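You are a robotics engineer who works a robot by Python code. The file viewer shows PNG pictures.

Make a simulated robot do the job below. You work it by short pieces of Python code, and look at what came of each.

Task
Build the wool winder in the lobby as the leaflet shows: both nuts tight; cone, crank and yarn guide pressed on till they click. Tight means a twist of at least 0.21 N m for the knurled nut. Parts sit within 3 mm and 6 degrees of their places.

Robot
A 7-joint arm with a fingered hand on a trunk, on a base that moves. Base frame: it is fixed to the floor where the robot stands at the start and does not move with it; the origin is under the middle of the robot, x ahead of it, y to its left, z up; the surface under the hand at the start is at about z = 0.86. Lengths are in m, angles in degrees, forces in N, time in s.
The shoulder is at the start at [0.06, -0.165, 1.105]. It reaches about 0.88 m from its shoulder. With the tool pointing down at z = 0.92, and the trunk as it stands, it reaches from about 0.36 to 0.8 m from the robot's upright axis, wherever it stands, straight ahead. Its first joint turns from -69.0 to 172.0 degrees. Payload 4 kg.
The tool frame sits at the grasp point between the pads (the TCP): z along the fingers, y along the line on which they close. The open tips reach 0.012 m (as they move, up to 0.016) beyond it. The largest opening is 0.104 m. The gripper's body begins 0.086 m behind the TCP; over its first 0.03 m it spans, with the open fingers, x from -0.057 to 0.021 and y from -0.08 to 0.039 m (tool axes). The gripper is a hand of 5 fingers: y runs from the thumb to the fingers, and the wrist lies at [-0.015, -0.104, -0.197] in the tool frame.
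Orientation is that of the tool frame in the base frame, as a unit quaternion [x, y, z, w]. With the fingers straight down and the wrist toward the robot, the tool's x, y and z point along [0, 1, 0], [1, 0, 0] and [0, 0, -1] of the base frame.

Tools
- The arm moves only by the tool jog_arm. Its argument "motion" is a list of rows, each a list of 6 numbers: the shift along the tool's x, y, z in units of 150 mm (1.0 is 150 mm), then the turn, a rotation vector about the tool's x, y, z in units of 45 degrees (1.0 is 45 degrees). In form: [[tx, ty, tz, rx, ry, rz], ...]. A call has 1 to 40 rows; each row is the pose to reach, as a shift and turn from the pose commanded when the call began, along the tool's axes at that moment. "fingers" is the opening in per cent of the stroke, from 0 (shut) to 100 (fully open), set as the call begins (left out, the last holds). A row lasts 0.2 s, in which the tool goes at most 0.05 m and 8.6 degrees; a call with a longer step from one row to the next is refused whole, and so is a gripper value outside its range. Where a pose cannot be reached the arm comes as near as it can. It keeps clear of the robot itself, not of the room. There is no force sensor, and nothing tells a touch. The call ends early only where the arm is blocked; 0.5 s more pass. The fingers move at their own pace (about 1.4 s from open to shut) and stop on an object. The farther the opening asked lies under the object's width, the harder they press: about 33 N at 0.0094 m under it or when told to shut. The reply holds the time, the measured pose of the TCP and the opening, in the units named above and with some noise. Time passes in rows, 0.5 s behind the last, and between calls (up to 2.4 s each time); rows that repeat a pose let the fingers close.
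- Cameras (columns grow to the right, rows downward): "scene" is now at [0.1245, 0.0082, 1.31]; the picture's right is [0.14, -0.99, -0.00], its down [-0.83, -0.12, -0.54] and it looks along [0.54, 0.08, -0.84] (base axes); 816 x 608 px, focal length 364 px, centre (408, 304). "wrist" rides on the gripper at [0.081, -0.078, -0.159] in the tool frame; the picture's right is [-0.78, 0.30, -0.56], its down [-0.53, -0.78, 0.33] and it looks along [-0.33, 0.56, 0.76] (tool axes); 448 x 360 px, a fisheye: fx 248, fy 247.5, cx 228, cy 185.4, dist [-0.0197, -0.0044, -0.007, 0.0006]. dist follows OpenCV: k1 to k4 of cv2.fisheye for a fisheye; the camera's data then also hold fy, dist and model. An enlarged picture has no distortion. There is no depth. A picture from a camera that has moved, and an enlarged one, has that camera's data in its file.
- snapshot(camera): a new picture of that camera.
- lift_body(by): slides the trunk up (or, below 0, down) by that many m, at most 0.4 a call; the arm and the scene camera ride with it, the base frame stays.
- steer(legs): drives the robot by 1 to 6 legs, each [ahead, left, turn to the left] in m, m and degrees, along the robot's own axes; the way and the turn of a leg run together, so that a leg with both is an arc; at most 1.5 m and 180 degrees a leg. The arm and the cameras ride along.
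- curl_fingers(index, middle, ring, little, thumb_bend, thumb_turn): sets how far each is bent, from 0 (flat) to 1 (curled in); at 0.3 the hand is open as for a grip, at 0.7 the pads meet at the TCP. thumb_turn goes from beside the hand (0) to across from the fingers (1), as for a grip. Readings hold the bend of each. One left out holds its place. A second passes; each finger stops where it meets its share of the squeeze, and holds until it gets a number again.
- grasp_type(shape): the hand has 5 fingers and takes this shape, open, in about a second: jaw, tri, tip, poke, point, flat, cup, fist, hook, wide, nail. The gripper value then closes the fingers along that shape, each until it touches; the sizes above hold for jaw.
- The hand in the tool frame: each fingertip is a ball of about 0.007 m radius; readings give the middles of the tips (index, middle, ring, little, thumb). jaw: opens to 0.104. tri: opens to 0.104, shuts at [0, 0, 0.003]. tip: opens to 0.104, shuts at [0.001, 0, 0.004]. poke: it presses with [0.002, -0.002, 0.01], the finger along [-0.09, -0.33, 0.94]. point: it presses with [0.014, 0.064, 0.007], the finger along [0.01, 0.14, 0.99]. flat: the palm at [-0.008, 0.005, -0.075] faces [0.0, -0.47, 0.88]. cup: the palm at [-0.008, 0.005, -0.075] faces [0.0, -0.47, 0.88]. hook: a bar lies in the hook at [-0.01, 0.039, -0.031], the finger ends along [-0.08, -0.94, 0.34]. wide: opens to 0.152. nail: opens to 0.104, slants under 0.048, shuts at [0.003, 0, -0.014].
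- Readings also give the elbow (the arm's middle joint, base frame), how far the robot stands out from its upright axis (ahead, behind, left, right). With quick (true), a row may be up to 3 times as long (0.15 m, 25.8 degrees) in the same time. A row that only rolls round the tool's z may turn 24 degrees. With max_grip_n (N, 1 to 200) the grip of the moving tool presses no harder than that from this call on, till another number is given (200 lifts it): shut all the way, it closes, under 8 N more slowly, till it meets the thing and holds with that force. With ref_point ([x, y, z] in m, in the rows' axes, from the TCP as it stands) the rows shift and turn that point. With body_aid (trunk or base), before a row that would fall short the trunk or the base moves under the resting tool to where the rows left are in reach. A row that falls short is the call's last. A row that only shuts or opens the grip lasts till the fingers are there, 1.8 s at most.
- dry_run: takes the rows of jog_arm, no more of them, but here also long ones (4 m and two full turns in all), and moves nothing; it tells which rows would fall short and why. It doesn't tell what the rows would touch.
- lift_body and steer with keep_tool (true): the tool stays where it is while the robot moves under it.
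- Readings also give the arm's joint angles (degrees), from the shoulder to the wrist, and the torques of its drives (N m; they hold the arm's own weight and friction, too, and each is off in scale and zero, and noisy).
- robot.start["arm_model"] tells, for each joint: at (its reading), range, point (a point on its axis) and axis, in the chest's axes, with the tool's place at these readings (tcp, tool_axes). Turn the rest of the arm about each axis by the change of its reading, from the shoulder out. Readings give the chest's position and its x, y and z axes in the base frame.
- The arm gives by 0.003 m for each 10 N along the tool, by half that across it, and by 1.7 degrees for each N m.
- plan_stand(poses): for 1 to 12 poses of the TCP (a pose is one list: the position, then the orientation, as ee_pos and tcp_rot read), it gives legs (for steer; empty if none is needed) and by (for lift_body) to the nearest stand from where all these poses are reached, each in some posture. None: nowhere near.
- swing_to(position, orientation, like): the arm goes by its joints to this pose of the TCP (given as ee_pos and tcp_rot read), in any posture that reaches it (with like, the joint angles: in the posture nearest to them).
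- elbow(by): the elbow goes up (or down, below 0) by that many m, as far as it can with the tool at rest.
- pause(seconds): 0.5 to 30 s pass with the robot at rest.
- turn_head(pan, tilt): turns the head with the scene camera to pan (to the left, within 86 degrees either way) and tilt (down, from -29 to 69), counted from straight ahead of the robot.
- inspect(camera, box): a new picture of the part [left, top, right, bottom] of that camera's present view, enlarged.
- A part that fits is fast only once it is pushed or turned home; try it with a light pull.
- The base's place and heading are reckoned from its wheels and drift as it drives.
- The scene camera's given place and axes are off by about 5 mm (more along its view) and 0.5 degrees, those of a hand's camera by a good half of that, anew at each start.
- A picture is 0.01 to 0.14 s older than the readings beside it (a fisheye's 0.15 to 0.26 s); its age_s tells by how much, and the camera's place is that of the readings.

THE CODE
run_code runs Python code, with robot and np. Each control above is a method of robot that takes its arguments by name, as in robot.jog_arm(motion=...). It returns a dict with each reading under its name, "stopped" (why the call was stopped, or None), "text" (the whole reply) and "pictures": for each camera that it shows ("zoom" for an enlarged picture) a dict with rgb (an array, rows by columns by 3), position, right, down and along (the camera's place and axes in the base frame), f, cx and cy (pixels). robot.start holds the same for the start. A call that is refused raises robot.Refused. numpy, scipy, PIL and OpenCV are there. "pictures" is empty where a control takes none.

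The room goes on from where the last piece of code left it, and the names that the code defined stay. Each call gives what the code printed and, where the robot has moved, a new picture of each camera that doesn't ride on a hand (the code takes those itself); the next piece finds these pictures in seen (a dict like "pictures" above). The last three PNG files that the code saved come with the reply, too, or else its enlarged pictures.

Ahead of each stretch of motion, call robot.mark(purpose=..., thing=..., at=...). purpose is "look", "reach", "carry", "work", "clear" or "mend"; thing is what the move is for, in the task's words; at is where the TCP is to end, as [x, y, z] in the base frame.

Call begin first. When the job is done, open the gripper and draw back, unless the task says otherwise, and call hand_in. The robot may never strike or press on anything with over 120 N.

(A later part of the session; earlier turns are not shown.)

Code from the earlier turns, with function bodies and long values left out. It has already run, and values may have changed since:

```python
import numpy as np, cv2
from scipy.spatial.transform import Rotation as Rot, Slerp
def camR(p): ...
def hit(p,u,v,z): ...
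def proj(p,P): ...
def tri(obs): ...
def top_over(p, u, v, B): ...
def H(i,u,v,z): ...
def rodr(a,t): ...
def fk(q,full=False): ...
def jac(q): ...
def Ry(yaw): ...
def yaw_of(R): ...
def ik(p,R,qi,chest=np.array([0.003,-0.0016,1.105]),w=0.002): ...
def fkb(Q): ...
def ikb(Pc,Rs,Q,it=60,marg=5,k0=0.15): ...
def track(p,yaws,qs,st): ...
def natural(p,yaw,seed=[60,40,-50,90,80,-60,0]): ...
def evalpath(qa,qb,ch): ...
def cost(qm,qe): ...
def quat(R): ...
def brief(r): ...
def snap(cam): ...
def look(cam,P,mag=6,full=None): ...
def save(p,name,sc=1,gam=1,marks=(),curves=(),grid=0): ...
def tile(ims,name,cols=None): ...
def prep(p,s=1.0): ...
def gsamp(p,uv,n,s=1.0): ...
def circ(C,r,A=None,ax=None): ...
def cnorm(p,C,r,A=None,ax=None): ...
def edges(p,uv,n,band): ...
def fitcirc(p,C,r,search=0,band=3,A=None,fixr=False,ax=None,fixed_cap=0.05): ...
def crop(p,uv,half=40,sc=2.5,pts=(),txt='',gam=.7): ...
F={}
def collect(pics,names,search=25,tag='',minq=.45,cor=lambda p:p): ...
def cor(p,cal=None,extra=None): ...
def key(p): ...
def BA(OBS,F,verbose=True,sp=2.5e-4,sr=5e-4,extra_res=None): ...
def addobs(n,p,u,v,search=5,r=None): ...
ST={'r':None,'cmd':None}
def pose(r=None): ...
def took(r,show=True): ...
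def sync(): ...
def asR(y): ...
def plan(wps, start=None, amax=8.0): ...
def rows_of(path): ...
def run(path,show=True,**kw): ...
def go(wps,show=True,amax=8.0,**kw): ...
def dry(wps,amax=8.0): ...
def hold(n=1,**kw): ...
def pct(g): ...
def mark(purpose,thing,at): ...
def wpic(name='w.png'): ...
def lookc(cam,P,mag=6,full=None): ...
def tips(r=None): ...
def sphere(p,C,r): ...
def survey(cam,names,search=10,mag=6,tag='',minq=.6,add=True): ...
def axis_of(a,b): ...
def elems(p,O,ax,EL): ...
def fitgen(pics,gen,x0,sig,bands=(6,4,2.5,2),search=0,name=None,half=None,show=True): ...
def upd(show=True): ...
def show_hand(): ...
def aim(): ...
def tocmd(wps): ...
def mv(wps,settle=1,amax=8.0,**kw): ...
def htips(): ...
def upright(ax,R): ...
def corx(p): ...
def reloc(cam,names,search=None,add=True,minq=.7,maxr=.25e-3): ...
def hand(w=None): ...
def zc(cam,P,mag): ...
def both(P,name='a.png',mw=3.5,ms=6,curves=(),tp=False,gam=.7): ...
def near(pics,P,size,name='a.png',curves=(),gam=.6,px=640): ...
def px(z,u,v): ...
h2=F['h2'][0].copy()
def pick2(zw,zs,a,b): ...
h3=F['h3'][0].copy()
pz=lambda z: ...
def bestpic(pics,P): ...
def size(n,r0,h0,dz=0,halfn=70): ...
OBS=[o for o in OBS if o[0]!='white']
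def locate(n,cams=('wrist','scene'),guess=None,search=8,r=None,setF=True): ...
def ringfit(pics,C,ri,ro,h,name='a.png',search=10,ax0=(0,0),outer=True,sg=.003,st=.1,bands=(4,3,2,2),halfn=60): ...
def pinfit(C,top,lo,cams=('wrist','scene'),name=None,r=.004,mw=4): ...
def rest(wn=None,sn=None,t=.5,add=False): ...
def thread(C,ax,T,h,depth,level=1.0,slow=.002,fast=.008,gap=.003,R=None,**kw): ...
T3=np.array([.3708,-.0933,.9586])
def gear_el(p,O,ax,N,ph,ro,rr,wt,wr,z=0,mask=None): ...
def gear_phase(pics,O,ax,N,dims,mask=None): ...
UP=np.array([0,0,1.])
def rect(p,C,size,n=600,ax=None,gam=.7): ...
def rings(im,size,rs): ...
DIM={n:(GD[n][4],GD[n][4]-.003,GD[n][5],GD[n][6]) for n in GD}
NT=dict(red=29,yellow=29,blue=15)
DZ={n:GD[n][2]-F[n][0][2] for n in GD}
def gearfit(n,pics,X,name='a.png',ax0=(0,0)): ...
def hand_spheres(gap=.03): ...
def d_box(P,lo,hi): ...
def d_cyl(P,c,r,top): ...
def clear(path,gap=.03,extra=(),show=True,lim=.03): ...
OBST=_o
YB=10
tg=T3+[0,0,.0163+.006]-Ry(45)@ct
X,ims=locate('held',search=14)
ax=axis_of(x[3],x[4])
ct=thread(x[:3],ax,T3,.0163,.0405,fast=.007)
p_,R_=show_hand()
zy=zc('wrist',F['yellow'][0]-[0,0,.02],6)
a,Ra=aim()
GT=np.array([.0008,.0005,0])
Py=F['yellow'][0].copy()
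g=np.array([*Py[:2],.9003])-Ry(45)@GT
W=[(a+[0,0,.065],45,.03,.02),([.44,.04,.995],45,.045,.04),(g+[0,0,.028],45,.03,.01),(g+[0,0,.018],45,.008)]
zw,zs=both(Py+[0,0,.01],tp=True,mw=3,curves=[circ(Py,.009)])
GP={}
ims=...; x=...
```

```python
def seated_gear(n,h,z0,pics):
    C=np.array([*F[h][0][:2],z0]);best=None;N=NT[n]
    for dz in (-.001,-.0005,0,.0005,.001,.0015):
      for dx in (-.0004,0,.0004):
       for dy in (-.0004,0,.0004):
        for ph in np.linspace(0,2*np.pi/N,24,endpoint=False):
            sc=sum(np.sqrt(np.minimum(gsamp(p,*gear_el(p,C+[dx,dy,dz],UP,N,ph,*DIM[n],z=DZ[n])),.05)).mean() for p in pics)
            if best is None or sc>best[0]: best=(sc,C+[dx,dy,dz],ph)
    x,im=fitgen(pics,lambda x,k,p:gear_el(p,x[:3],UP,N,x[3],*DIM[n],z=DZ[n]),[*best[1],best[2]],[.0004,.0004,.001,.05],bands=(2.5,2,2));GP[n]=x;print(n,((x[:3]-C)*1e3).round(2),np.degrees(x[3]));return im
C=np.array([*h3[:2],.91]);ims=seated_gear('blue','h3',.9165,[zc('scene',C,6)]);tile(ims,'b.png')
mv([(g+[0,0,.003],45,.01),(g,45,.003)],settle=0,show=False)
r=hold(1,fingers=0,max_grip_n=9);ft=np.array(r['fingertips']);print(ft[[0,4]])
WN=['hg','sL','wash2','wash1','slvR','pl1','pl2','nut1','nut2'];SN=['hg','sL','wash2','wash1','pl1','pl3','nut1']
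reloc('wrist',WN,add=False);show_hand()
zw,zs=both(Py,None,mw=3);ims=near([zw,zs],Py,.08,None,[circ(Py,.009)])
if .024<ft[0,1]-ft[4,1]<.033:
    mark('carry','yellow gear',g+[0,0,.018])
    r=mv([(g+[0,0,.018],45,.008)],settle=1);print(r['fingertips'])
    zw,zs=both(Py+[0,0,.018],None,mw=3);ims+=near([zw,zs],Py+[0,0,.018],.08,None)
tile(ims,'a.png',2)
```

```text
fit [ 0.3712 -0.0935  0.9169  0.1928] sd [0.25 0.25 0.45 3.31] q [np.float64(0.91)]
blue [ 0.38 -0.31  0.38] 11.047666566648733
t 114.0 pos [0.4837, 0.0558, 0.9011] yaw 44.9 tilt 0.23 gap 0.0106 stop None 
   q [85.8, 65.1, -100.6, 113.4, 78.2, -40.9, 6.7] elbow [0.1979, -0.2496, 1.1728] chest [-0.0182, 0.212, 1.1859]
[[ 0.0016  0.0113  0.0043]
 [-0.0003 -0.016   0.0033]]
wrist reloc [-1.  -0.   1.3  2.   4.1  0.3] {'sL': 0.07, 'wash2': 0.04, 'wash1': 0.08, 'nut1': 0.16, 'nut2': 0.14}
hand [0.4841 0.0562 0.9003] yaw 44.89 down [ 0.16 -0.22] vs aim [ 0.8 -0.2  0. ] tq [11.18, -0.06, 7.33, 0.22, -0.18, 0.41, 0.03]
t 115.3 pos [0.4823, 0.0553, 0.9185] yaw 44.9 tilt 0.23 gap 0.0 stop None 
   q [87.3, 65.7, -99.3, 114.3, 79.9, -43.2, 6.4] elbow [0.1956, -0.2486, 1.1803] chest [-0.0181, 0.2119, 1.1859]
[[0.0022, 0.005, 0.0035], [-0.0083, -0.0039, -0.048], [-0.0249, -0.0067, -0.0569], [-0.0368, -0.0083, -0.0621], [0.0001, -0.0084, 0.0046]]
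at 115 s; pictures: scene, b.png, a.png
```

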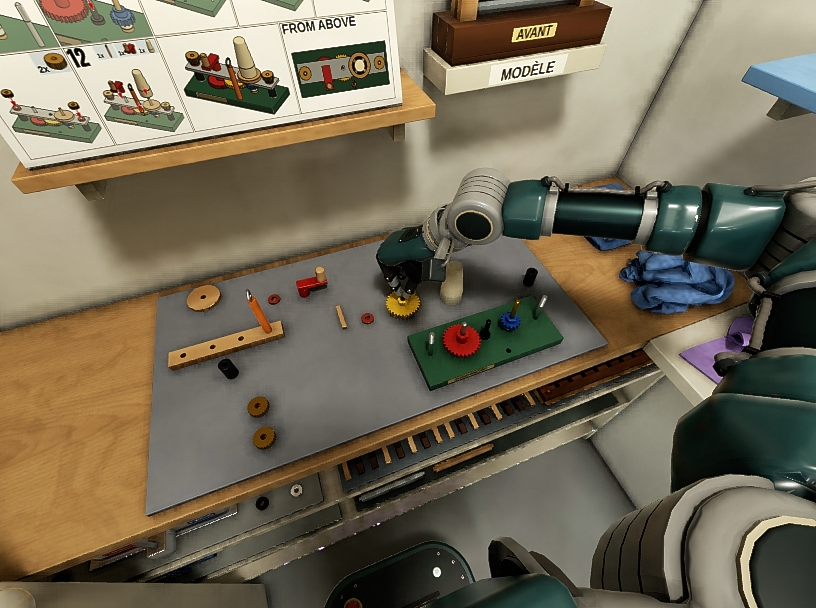

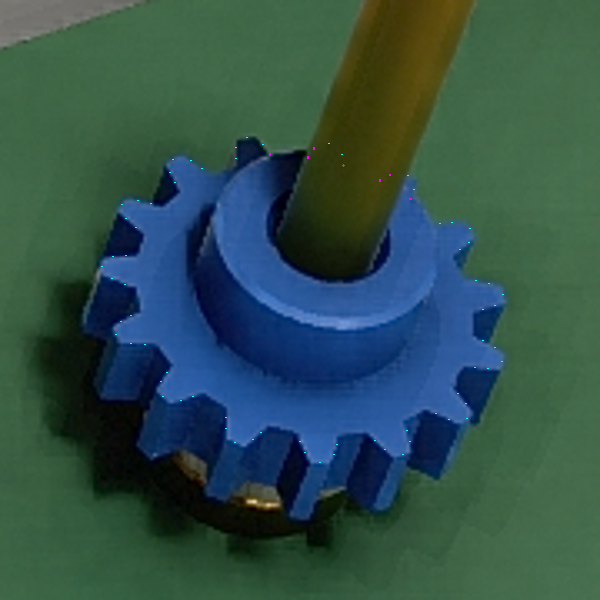

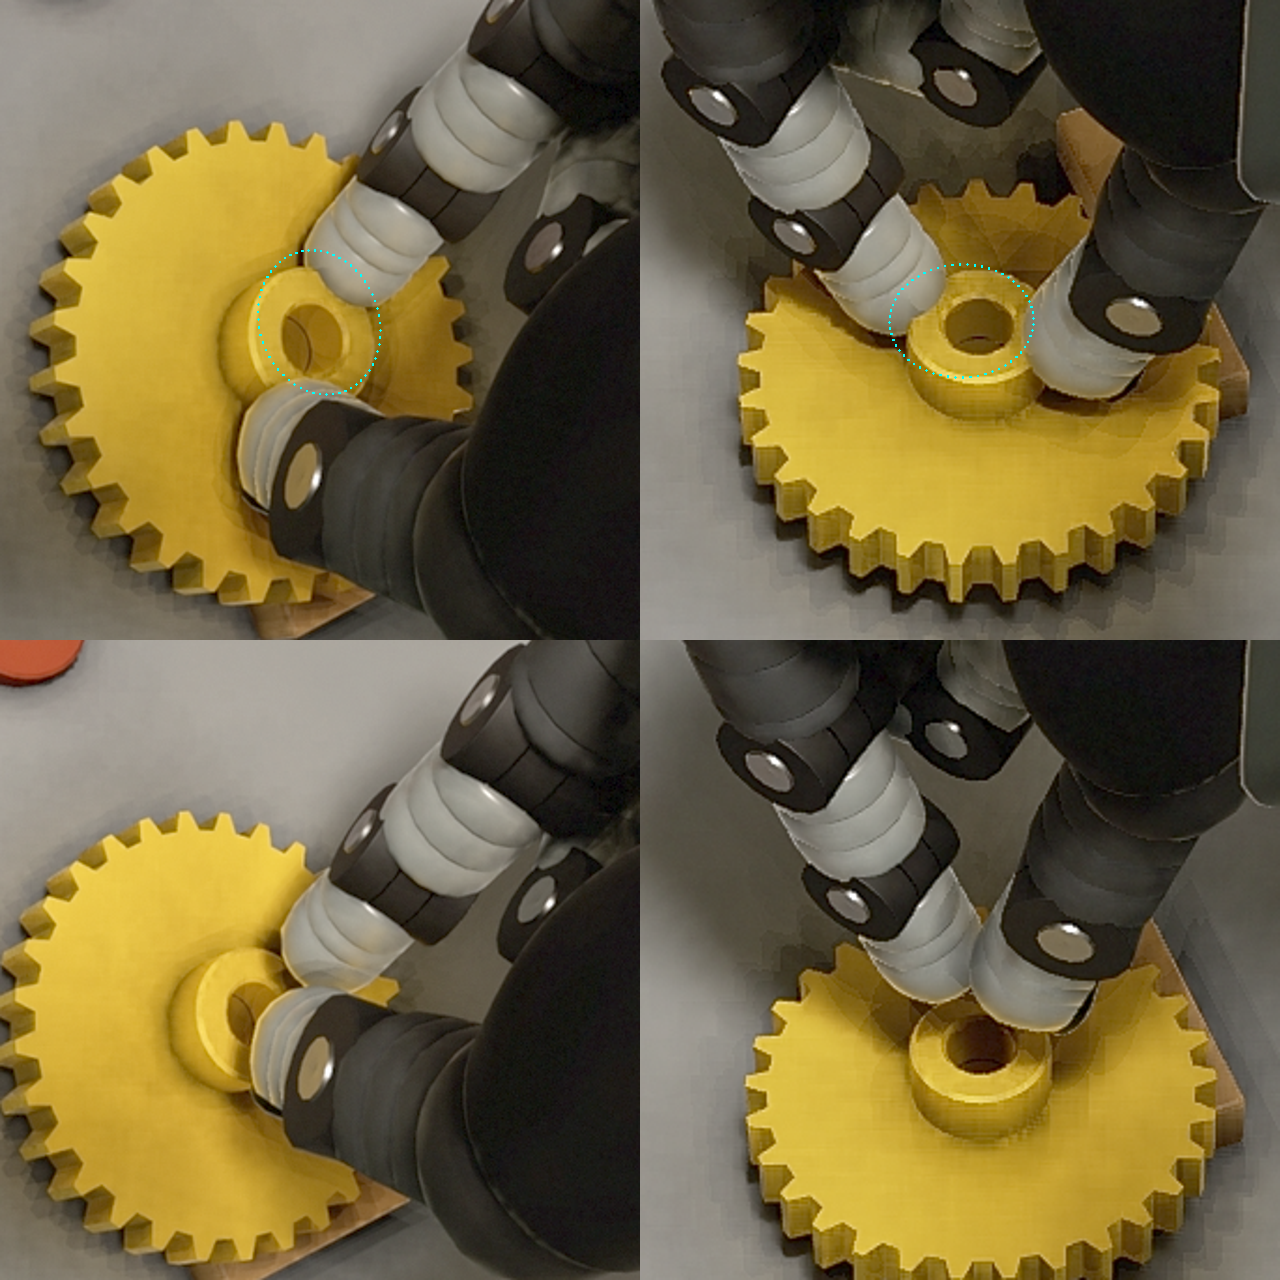

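```python
OBS=[o for o in OBS if o[0] not in()]
rest(t=.5)
z=zc('scene',Py,6);C=hit(z,*proj(z,Py+[-.0016,-.0016,0]),Py[2]);f=fitcirc(z,C,.00435,12);print(f['C'],f['q']);Py=f['C']
upd();GR=np.array([0,-.0003,0]);YY=10
g=np.array([*Py[:2],.8875])-Ry(YY)@GR
OBST['stick']=('b',[.458,.021,.86],[.515,.031,.877])
print(hit(z,*proj(z,[.462,.026,.877]),.877))
save(z,'a.png',1.2,.7,curves=[circ(Py,.009),np.array([[.458,.021,.877],[.458,.031,.877],[.515,.021,.877],[.515,.031,.877]])])
mark('mend','yellow gear',g)
r=took(robot.grasp_type(shape='tri'),False)
W=[(g+[0,0,.022],YY,.01)];clear(plan(W+[(g,YY,.005)]),.076)
mv(W,settle=0,fingers=pct(.075))
rest();upd();print(ST['r']['fingertips'])
zw,zs=both(Py,'b.png',tp=True,mw=2.2,curves=[circ(Py+[0,0,-.0083],.0304)])
```

```text
wrist reloc [-0.5 -1.   0.1  0.6  0.2  0.9] {'sL': 0.03, 'wash2': 0.07, 'wash1': 0.08, 'nut1': 0.07, 'nut2': 0.06}
scene reloc [ 0.  -0.   0.  -0.1  0.2  0. ] {'hg': 0.03, 'sL': 0.04, 'wash2': 0.1, 'wash1': 0.04, 'nut1': 0.01}
[0.4834 0.0548 0.894 ] 0.7666666666666667
hand [0.4834 0.0563 0.9178] yaw 44.91 down [ 0.15 -0.17] off [-0.7 -0.2 -1. ] [-0.08 -0.3  -0.15]
[0.462 0.026 0.877]
clearance mm (row, sphere): {'cone': (20, 6, 37), 'stick': (17, 8, 21)} of 9
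t 120.5 pos [0.485, 0.0533, 0.9104] yaw 10.0 tilt 0.16 gap 0.0741 stop None 
   q [83.6, 62.7, -97.6, 122.5, 47.4, -59.8, 62.6] elbow [0.2117, -0.241, 1.1679] chest [-0.0186, 0.2124, 1.1871]
wrist reloc [-1.6 -0.   0.4 -0.7 -0.9 -0.4] {'wash2': 0.02, 'wash1': 0.01}
scene reloc [-0.  -0.  -0.   0.   0.1 -0. ] {'hg': 0.02, 'sL': 0.02, 'wash2': 0.1, 'wash1': 0.06, 'nut1': 0.02}
hand [0.4854 0.0545 0.91  ] yaw 9.97 down [-0.07 -0.15] off [ 1.  -0.5 -0.5] [-0.23 -0.23 -0.19]
[[0.009, 0.0445, 0.0042], [-0.0091, 0.0454, 0.0039], [-0.0247, -0.0067, -0.0558], [-0.0361, -0.0077, -0.0619], [0.0, -0.0448, 0.0025]]
at 121 s; pictures: scene, a.png, b.png
```

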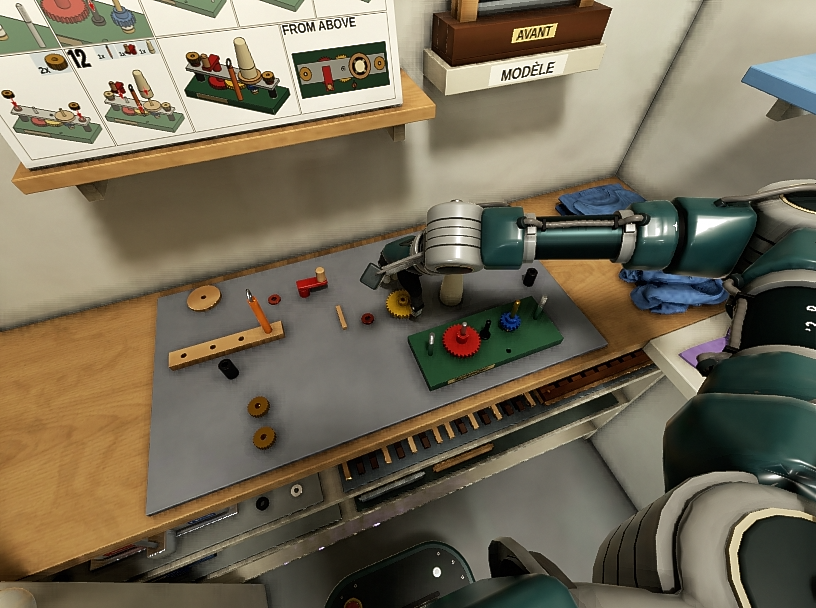

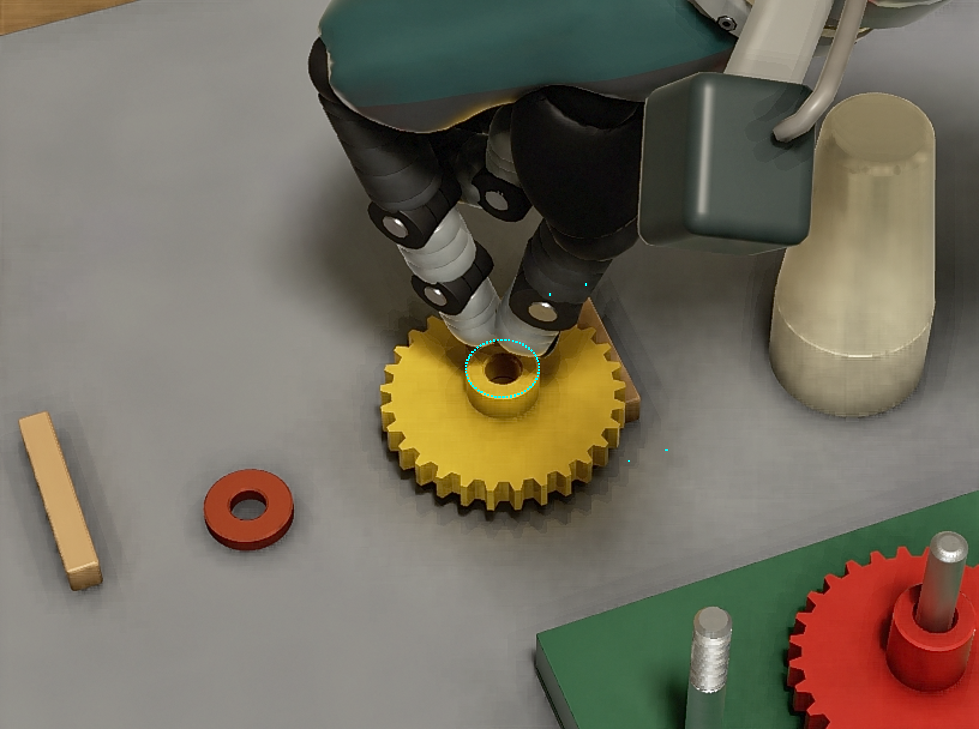

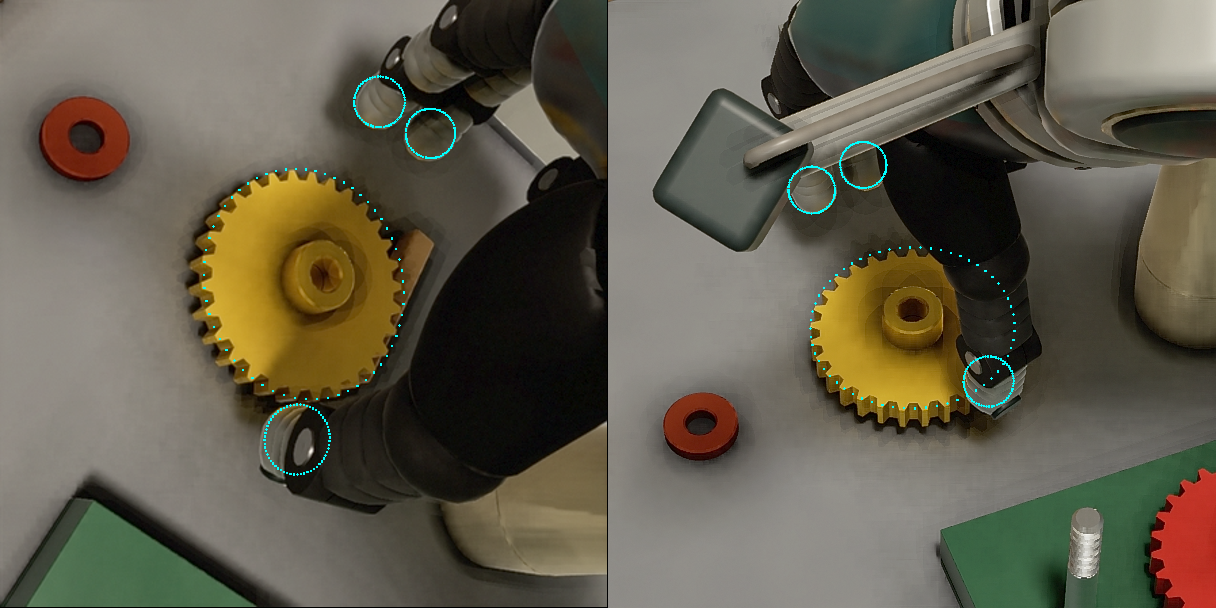

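```python
X,_=locate('yellow',guess=Py,search=10,setF=False);Py=np.array([X[0],X[1],.894])
g=np.array([*Py[:2],.8865])-Ry(YY)@[0,.0008,0]
mv([(g+[0,0,.003],YY,.01),(g,YY,.003)],settle=0,show=False)
r=hold(1,fingers=0,max_grip_n=12);ft=np.array(r['fingertips']);print(ft[[0,1,4]]);assert ft[0,1]-ft[4,1]>.06
mark('carry','yellow gear',g+[0,0,.018])
r=mv([(g+[0,0,.02],YY,.008)],settle=0);ft=np.array(r['fingertips']);print(ft[[0,1,4]]);assert ft[0,1]-ft[4,1]>.06
ct=np.array([0,.0008,-.0075])
Rt=Ry(40)@Rot.from_euler('y',22,degrees=True).as_matrix();print('tilted z',Rt[:,2])
lk=np.array([.42,-.005,1.03])
W=[(g+[-.01,-.005,.09],20,.03,.03),(lk,Rt,.03)];clear(plan(W),.06,extra=[(0,0,.005,.032)]);dry(tocmd(W))
zw,zs=both(Py+[0,0,.01],'b.png',mw=2.4)
```

```text
yellow wrist [0.4826 0.0552 0.894 ] r 4.34 q 0.78
  yellow scene [0.4828 0.0548 0.894 ] r 4.47 q 0.60
  yellow [0.483  0.0548 0.8935] [0.19 0.19]
t 123.8 pos [0.4807, 0.0537, 0.886] yaw 10.1 tilt 0.16 gap 0.0493 stop None 
   q [80.5, 62.3, -98.4, 122.1, 43.4, -58.2, 64.4] elbow [0.214, -0.237, 1.1544] chest [-0.0185, 0.2124, 1.1871]
[[ 0.0091  0.0331  0.0043]
 [-0.0085  0.0314  0.0037]
 [ 0.0002 -0.0319  0.0031]]
t 124.9 pos [0.48, 0.0515, 0.9073] yaw 10.1 tilt 0.16 gap 0.0494 stop None 
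   q [83.6, 63.1, -98.6, 123.2, 46.4, -59.3, 63.4] elbow [0.2099, -0.2407, 1.1638] chest [-0.0181, 0.2127, 1.1879]
[[ 0.0094  0.0323  0.0037]
 [-0.0085  0.0314  0.0037]
 [ 0.0002 -0.0319  0.0031]]
tilted z [-0.2408  0.287  -0.9272]
clearance mm (row, sphere): {'cone': (22, 0, 36), 'stick': (23, 0, 38)} of 7
every row is in reach
fingertips at the last pose, as now bent (base frame): [[0.437, 0.023, 1.029], [0.448, 0.01, 1.023], [0.447, -0.045, 1.08], [0.454, -0.055, 1.081], [0.394, -0.025, 1.027]]
at 125 s; pictures: scene, b.png
```

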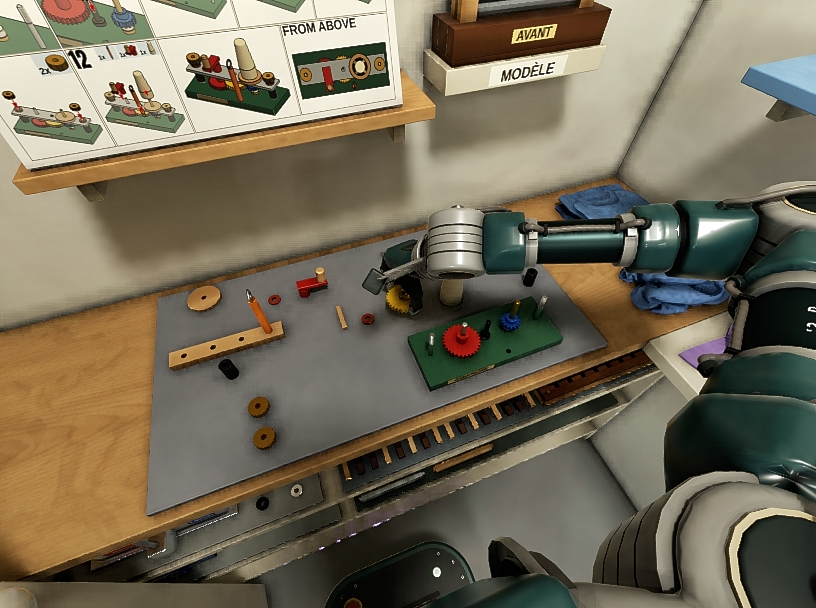

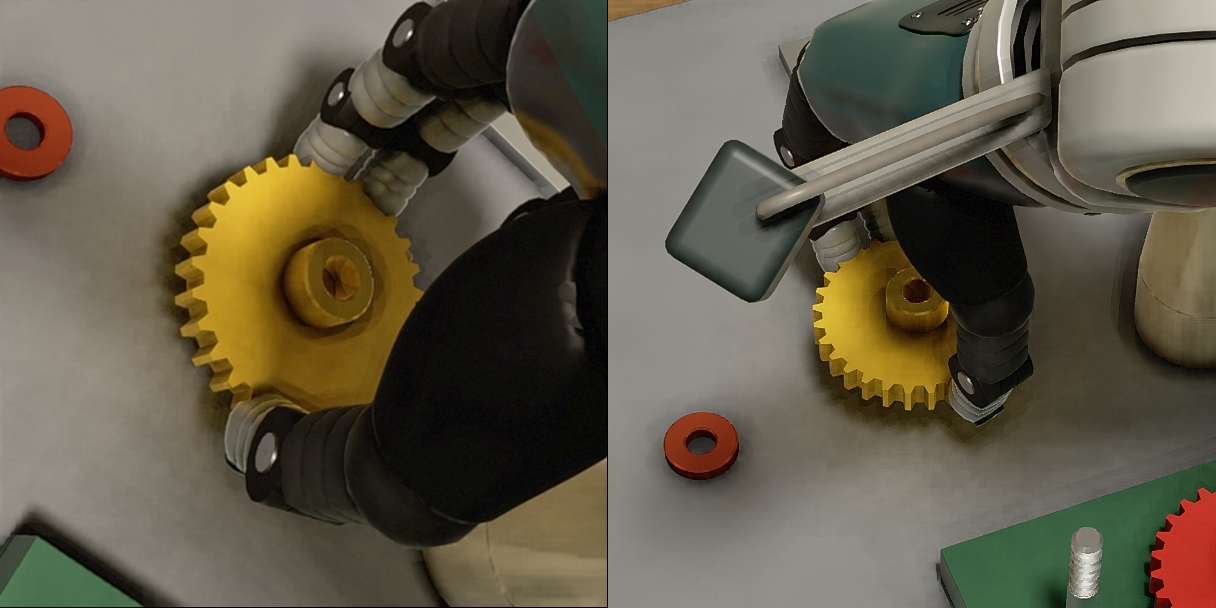

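```python
T2=np.array([.3701,-.0493,.928]);YH=35
tg=T2+[0,0,.0253+.006]-Ry(YH)@ct
W=[(g+[-.012,0,.105],20,.03,.035),(tg+[0,0,.045],YH,.04,.015),(tg+[0,0,.003],YH,.014),(tg,YH,.003)]
ring=[(.027*np.cos(a),.027*np.sin(a),.005,.005) for a in np.arange(0,6.28,.4)]+[(0,0,.012,.016)]
clear(plan(W),.06,extra=ring)
mark('carry','yellow gear',tg)
mv(W,settle=0);print(ST['r']['fingertips'])
rest();p_,R_=upd()
F['held']=[p_+R_@ct,.00435]
X,ims=locate('held',search=14);print('in hand',R_.T@(X-p_),'vs top',(X-T2)*1e3)
zw,zs=both(X-[0,0,.008],None,mw=2.6)
x=gearfit('yellow',[zw,zs],X);ax=axis_of(x[3],x[4]);print('bottom vs top',(x[:3]-ax*.0253-T2)*1e3)
```

```text
clearance mm (row, sphere): {'cone': (24, 0, 36), 'h1': (10, 10, 40), 'h2': (-4, 10, 54), 'h3': (8, 9, 47)} of 11
t 127.5 pos [0.3679, -0.0517, 0.9514] yaw 35.2 tilt 0.46 gap 0.0494 stop None 
   q [87.4, 96.6, -94.5, 131.8, 85.7, -47.8, 0.2] elbow [0.0224, -0.2883, 1.1836] chest [-0.0211, 0.212, 1.1843]
[[0.0094, 0.0323, 0.0037], [-0.0085, 0.0314, 0.0037], [-0.0249, -0.0051, -0.0661], [-0.0376, -0.0055, -0.0709], [0.0002, -0.0319, 0.0031]]
wrist reloc [-0.4  0.1  0.9 -0.4 -0.2 -0. ] {'hg': 0.03, 'sL': 0.08, 'wash2': 0.14, 'wash1': 0.2, 'slvR': 0.03, 'pl1': 0.13, 'nut1': 0.09}
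scene reloc [0.1 0.  0.  0.  0.1 0. ] {'hg': 0.01, 'sL': 0.02, 'wash2': 0.07, 'wash1': 0.06, 'pl1': 0.03, 'pl3': 0.02, 'nut1': 0.03}
hand [ 0.3678 -0.05    0.9524] yaw 35.29 down [-0.29  0.11] off [-0.6 -0.8  0. ] [-0.11  0.06  0.11]
  held wrist [ 0.368  -0.0498  0.9598] r 4.33 q 0.97
  held scene [ 0.3681 -0.0498  0.9598] r 4.34 q 0.98
  held [ 0.3682 -0.0498  0.9597] [0.06 0.06]
in hand [ 0.      0.0004 -0.0073] vs top [-1.9066 -0.5199 31.6634]
fit [ 0.3683 -0.0499  0.9595  0.0115 -0.0099  0.1219] sd [0.07 0.04 0.1  2.27 2.31 1.14] q [np.float64(0.79), np.float64(0.87)]
lean [ 0.66 -0.57] phase 6.99
bottom vs top [-2.098  -0.3405  6.2367]
at 128 s; pictures: scene, a.png
```

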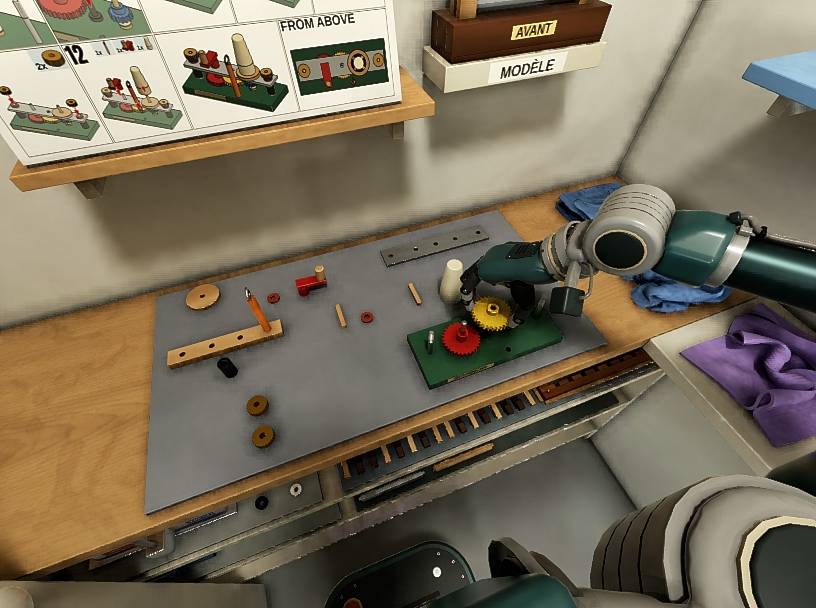

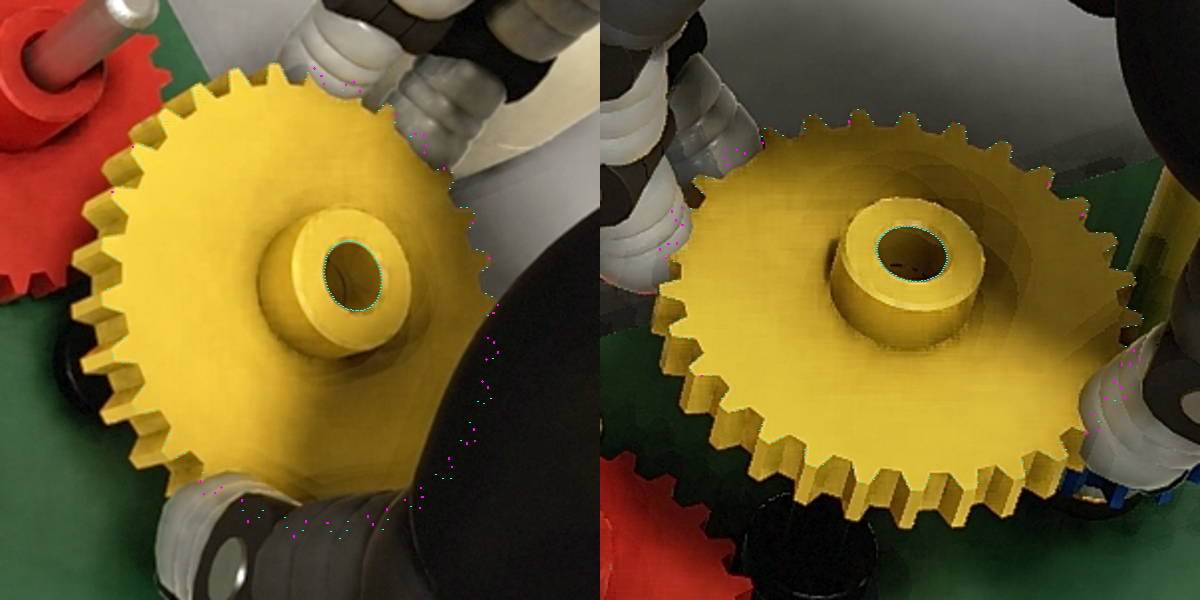

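```python
Rn=Rot.from_euler('z',1.5,degrees=True).as_matrix()@upright(ax,R_)
mark('carry','yellow gear',T2+[0,0,-.016])
ct=thread(x[:3],ax,T2,.0253,.009,R=Rn,fast=.004)
rest();p_,R_=show_hand();print(ST['r']['fingertips'])
zw,zs=both(p_+R_@ct,None,mw=2.4)
near([zw,zs],p_+R_@ct-[0,0,.005],.11,'a.png',[circ(p_+R_@ct,.009),circ(T2,.003)]);
```

```text
t 130.9 pos [0.3703, -0.0497, 0.9119] yaw 36.5 tilt 0.26 gap 0.0495 stop None 
   q [82.6, 94.8, -98.5, 130.1, 79.8, -40.3, -0.2] elbow [0.0312, -0.2908, 1.1829] chest [-0.0214, 0.212, 1.1843]
wrist reloc [-0.9  0.  -0.4 -1.5 -1.1  0.8] {'sL': 0.1, 'wash2': 0.18, 'wash1': 0.05, 'pl1': 0.02}
scene reloc [-0.   0.   0.1  0.1 -0.   0.1] {'hg': 0.01, 'sL': 0.01, 'wash2': 0.04, 'wash1': 0.06, 'pl1': 0.02, 'pl3': 0.01, 'nut1': 0.04}
hand [ 0.3705 -0.0496  0.9118] yaw 36.54 down [ 0.5  -0.11] vs aim [ 0.8 -0.  -0. ] tq [5.02, 1.11, 6.5, 0.7, -0.31, 0.74, 0.07]
[[0.0094, 0.0323, 0.0037], [-0.0085, 0.0314, 0.0037], [-0.0249, -0.0051, -0.0661], [-0.0376, -0.0055, -0.0709], [0.0001, -0.0328, 0.0034]]
at 131 s; pictures: scene, a.png
```

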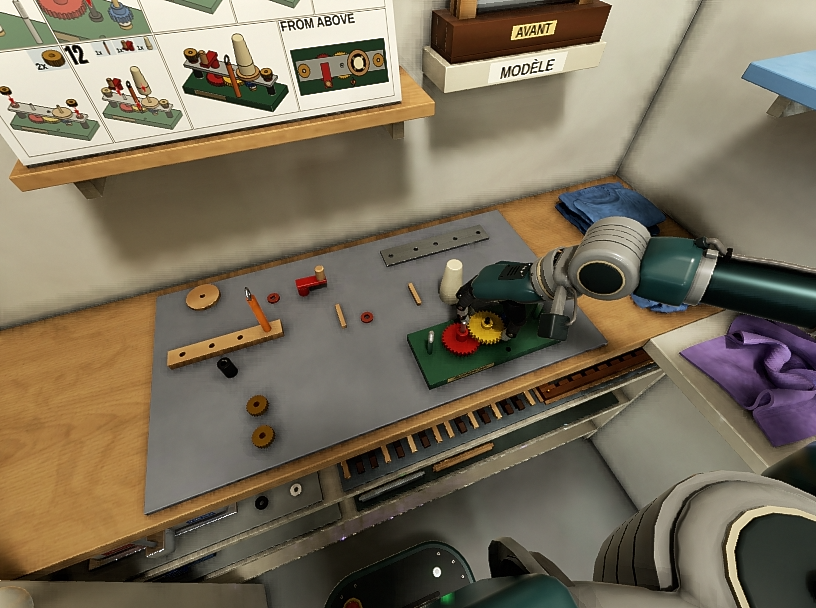

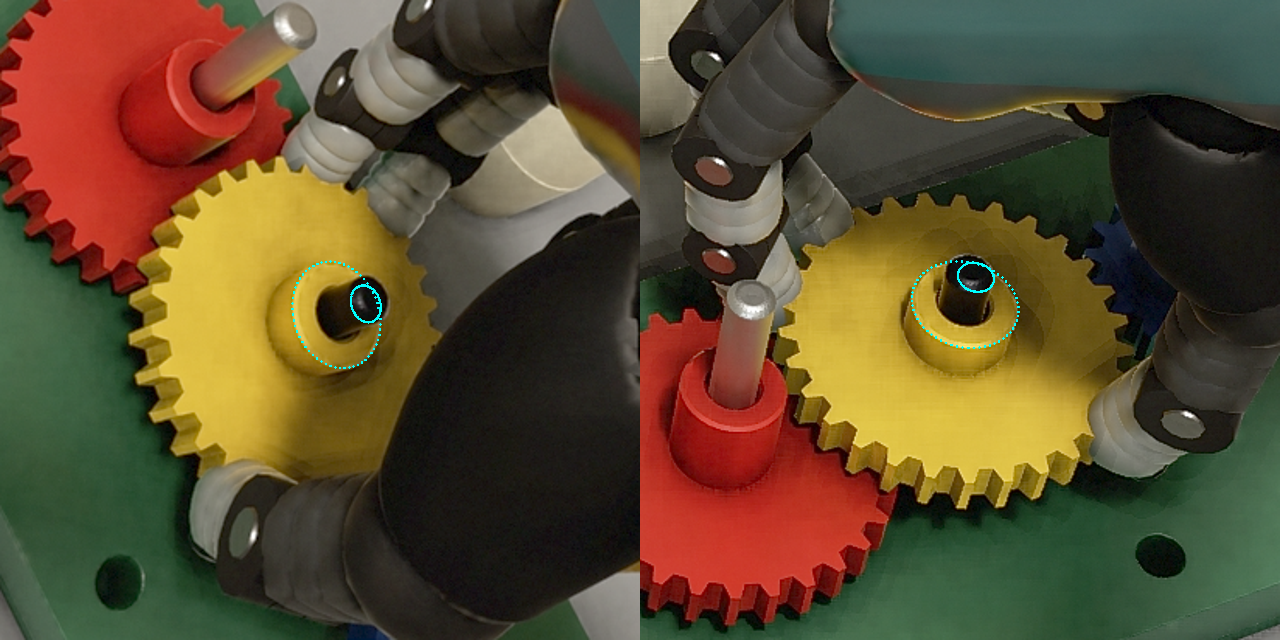

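```python
a,Ra=aim();GS=np.array([0,.0015,0]);Ps=F['slvR'][0].copy()
g=np.array([*Ps[:2],.898])-Ry(45)@GS
mark('clear','yellow gear',a+[0,0,.05])
hold(1,fingers=pct(.070),show=False)
W=[(a+[0,0,.07],Ra,.03)];clear(plan(W),.07)
mv(W,settle=0,show=False)
W=[([.44,-.17,.985],45,.04,.03),(g+[0,0,.03],45,.025,.01),(g+[0,0,.022],45,.008)];clear(plan(W),.06)
mark('reach','black sleeve',g)
mv(W,settle=0,fingers=pct(.033))
tile(rest(['slvR','hg','sR','pl1','pl2','pl3','wash2']),'c.png',8);upd();print(ST['r']['fingertips'])
zw,zs=both(Ps+[0,0,.005],tp=True,mw=3,curves=[circ(Ps,.01)])
z2=zc('scene',h2+[0,0,.03],6)
ims=seated_gear('yellow','h2',.9167,[z2,zc('wrist',h2+[0,0,.02],3)])
save(z2,'b.png',1.3,.7,curves=[circ(F[n][0]+[0,0,h],.003) for n,h in(('h1',.058),('h2',.0413),('h3',.072))]);
```

```text
clearance mm (row, sphere): {'h1': (27, 0, 24), 'h2': (30, 0, 21), 'h3': (19, 0, 36)} of 3
clearance mm (row, sphere): {'slvR': (22, 7, 25), 'h3': (15, 0, 21), 'sR': (27, 1, 21)} of 8
t 136.1 pos [0.4583, -0.1932, 0.92] yaw 45.0 tilt 0.11 gap 0.0313 stop None 
   q [80.0, 87.0, -90.5, 92.9, 117.2, -52.6, -50.9] elbow [0.0765, -0.288, 1.1765] chest [-0.019, 0.2114, 1.1844]
wrist reloc [-0.5  0.6  0.2 -2.   0.4 -1.3] {'slvR': 0.04, 'hg': 0.13, 'sR': 0.16, 'pl1': 0.16, 'pl2': 0.13, 'pl3': 0.02, 'wash2': 0.26}
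scene reloc [ 0.  0. -0.  0.  0.  0.] {'hg': 0.02, 'sL': 0.02, 'wash2': 0.09, 'wash1': 0.05, 'pl1': 0.01, 'pl3': 0.01, 'nut1': 0.0}
hand [ 0.4583 -0.1923  0.9194] yaw 44.89 down [ 0.31 -0.04] off [ 0.8 -1.6 -0.6] [-0.16 -0.24 -0.  ]
[[0.0081, 0.0241, 0.0036], [-0.0093, 0.0239, 0.0032], [-0.0244, -0.0071, -0.0552], [-0.0363, -0.008, -0.0631], [0.0001, -0.023, 0.0028]]
fit [ 0.3706 -0.049   0.9171  0.1603] sd [0.04 0.03 0.05 0.92] q [np.float64(1.0), np.float64(0.94)]
yellow [0.71 0.11 0.38] 9.183326684941978
at 137 s; pictures: scene, c.png, a.png, b.png
```

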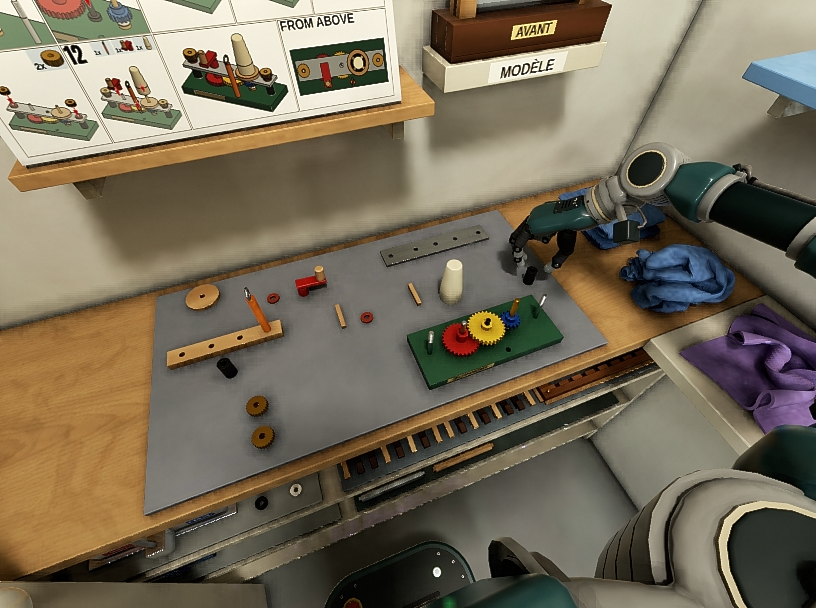

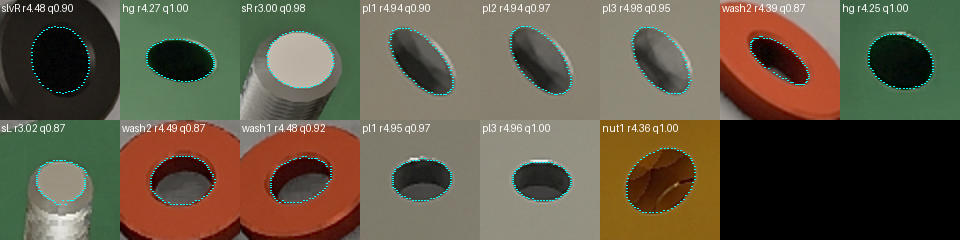

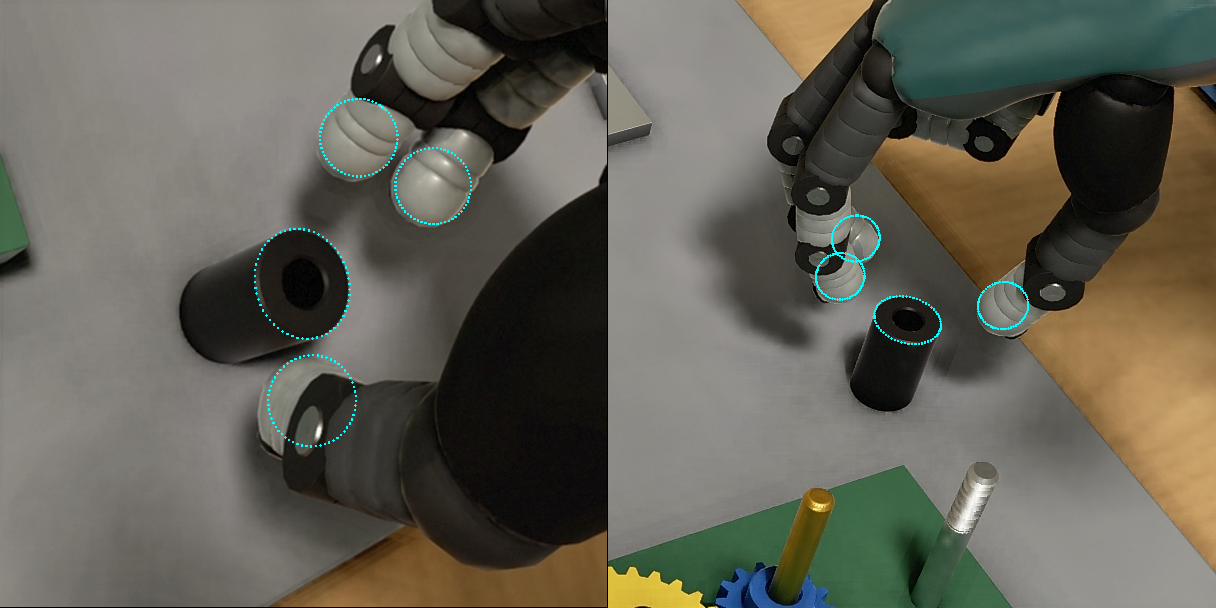

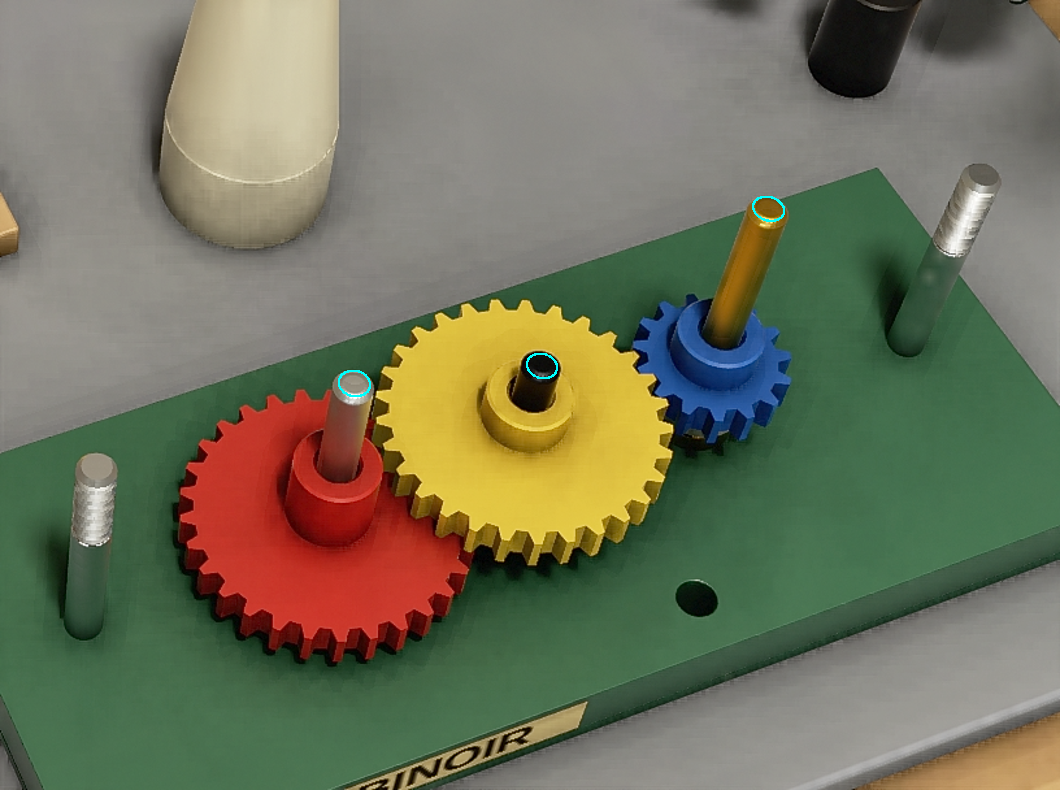

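```python
mv([(g+[0,0,.003],45,.012),(g,45,.003)],settle=0,show=False)
r=hold(1,fingers=0,max_grip_n=8);ft=np.array(r['fingertips']);print(ft[[0,1,4]]);assert ft[0,1]-ft[4,1]>.02
ct=np.array([0,.0015,-.0026]);TR=np.array([.372,-.1472,.9453]);TL=np.array([.3681,.0488,.9453])
tg=TR+[0,0,.0316+.006]-Ry(45)@ct
W=[(g+[0,0,.008],45,.008),(g+[-.01,.005,.095],45,.03,.035),(tg+[0,0,.015],45,.03,.015),(tg+[0,0,.003],45,.012),(tg,45,.003)]
mark('carry','black sleeve',tg)
mv(W,settle=0);print(ST['r']['fingertips'])
WN=['hg','sL','wash2','wash1','pl1','pl2','pl3','nut1']
rest();p_,R_=upd()
F['held']=[p_+R_@ct,.00452]
X,ims=locate('held',search=14);print('in hand',R_.T@(X-p_),'vs top',(X-TR)*1e3)
def sleevefit(X):
    zw,zs=both(X-[0,0,.015],None,mw=3.6)
    def gen(x,k,p): return elems(p,x[:3],axis_of(x[3],x[4]),[('c',.00452,0,0,180,1.2),('c',.0098,-.0314,0,80),('l',.0098,-.031,-.018)])
    x,_=fitgen([zw,zs],gen,[*X,0,0],[.001]*3+[.1]*2,bands=(10,7,4,3,2,2),name='a.png');print('lean',x[3:]*57.3);return x
x=sleevefit(X);ax=axis_of(x[3],x[4]);print('bottom vs top',(x[:3]-ax*.0316-TR)*1e3)
```

```text
t 139.0 pos [0.456, -0.1927, 0.8977] yaw 45.0 tilt 0.41 gap 0.0111 stop None 
   q [77.7, 86.2, -91.6, 92.2, 118.2, -49.9, -52.6] elbow [0.0822, -0.2874, 1.172] chest [-0.0191, 0.2115, 1.1844]
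[[ 0.0093  0.011   0.0049]
 [-0.0091  0.0136  0.0039]
 [-0.0003 -0.0142  0.003 ]]
t 141.2 pos [0.3709, -0.1483, 0.9794] yaw 45.0 tilt 0.41 gap 0.0104 stop None 
   q [82.4, 101.6, -83.7, 115.3, 112.6, -57.6, -37.6] elbow [-0.0068, -0.2861, 1.1908] chest [-0.0186, 0.2111, 1.1796]
[[0.0082, 0.0114, 0.0036], [-0.0092, 0.0131, 0.003], [-0.0247, -0.0052, -0.0653], [-0.0373, -0.005, -0.071], [0.0009, -0.0145, 0.0031]]
wrist reloc [ 0.1 -0.5  1.7 -1.3 -0.4 -2. ] {'hg': 0.1, 'wash2': 0.12, 'wash1': 0.04, 'pl1': 0.08, 'pl2': 0.06}
scene reloc [ 0.  -0.  -0.1 -0.1  0.   0. ] {'hg': 0.04, 'sL': 0.02, 'wash2': 0.04, 'wash1': 0.02, 'pl1': 0.02, 'pl3': 0.03, 'nut1': 0.02}
hand [ 0.3708 -0.1476  0.9805] yaw 44.90 down [-0.19  0.24] off [ 0.6 -0.9 -0.4] [ 0.09 -0.05 -0.11]
  held wrist [ 0.3729 -0.1478  0.9831] r 4.50 q 0.92
  held scene [ 0.3731 -0.1484  0.9831] r 4.56 q 0.87
  held [ 0.3725 -0.1478  0.9837] [0.07 0.07]
in hand [-0.0014  0.0011 -0.0033] vs top [ 0.5375 -0.6093 38.4253]
fit [ 0.3726 -0.1479  0.9836 -0.0026  0.0066] sd [0.07 0.04 0.08 2.9  2.2 ] q [np.float64(0.68), np.float64(0.68)]
lean [-0.151   0.3766]
bottom vs top [ 0.6855 -0.9137  6.6967]
at 142 s; pictures: scene, a.png
```

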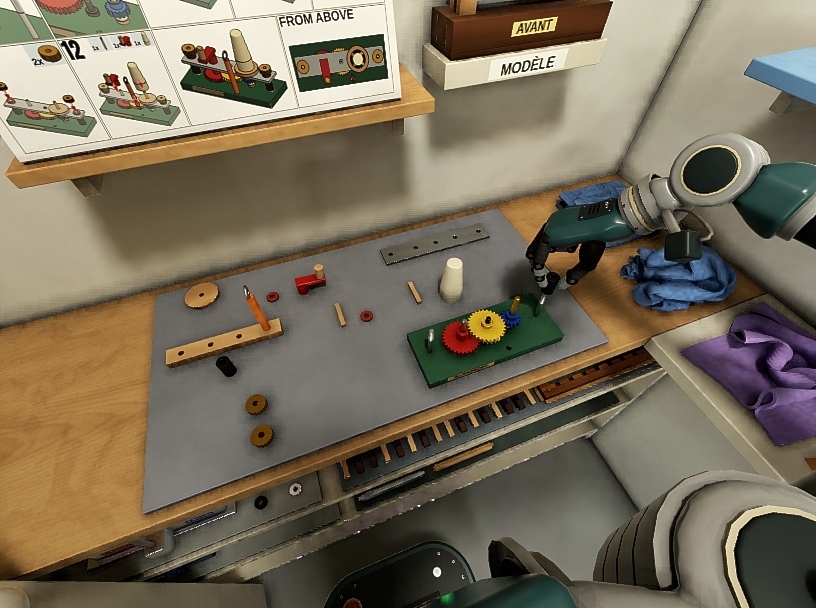

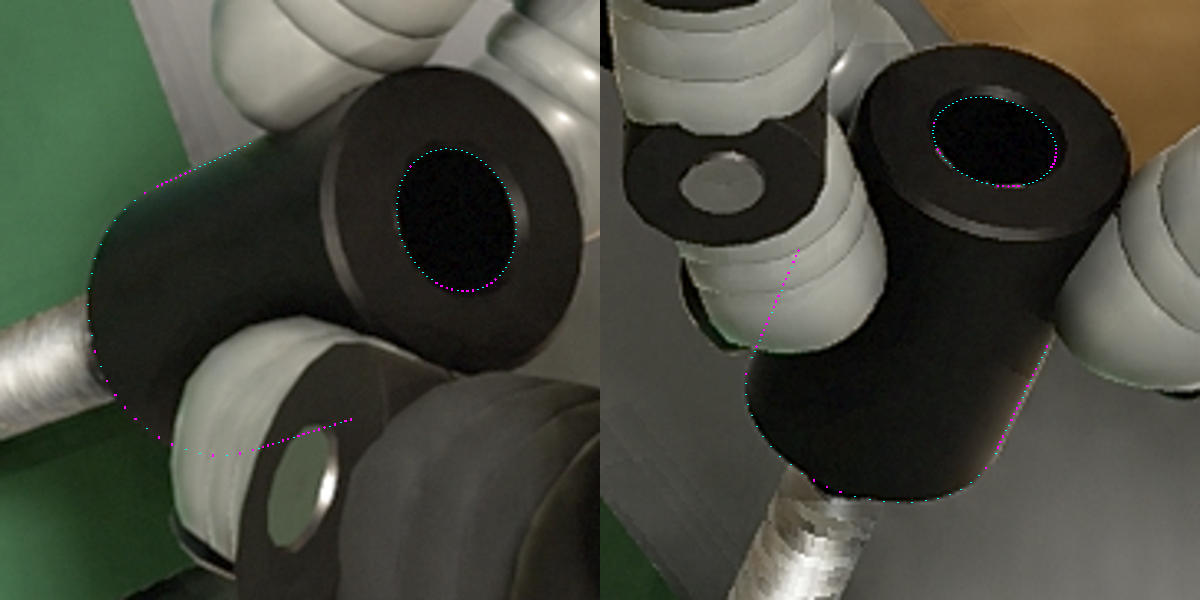

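```python
mark('carry','black sleeve',TR+[0,0,-.029])
ct=thread(x[:3],ax,TR,.0316,.0255,fast=.008)
rest();p_,R_=show_hand();print(ST['r']['fingertips'])
zw,zs=both(p_,'a.png',mw=2.8,curves=[circ(TR+[0,0,-.027],.01),circ(TR,.003)])
```

```text
t 144.4 pos [0.3703, -0.1462, 0.9168] yaw 45.0 tilt 0.41 gap 0.0104 stop None 
   q [82.0, 100.1, -95.0, 114.3, 110.5, -47.5, -42.1] elbow [-0.0015, -0.2867, 1.1831] chest [-0.0188, 0.2102, 1.1824]
wrist reloc [-0.4 -0.2  0.4 -3.   1.3 -0.9] {'hg': 0.03, 'wash2': 0.04, 'pl2': 0.03}
scene reloc [-0.  -0.  -0.  -0.1  0.   0. ] {'hg': 0.04, 'sL': 0.02, 'wash2': 0.11, 'wash1': 0.04, 'pl1': 0.01, 'pl3': 0.02, 'nut1': 0.02}
hand [ 0.3701 -0.1463  0.9171] yaw 44.92 down [-0.25  0.14] vs aim [0.  0.4 0.4] tq [4.33, 1.47, 7.6, 0.5, 0.29, 0.53, 0.07]
[[0.0082, 0.0114, 0.0036], [-0.0088, 0.0128, 0.004], [-0.0247, -0.0045, -0.0652], [-0.0373, -0.005, -0.071], [-0.0007, -0.0141, 0.0023]]
at 145 s; pictures: scene, a.png
```

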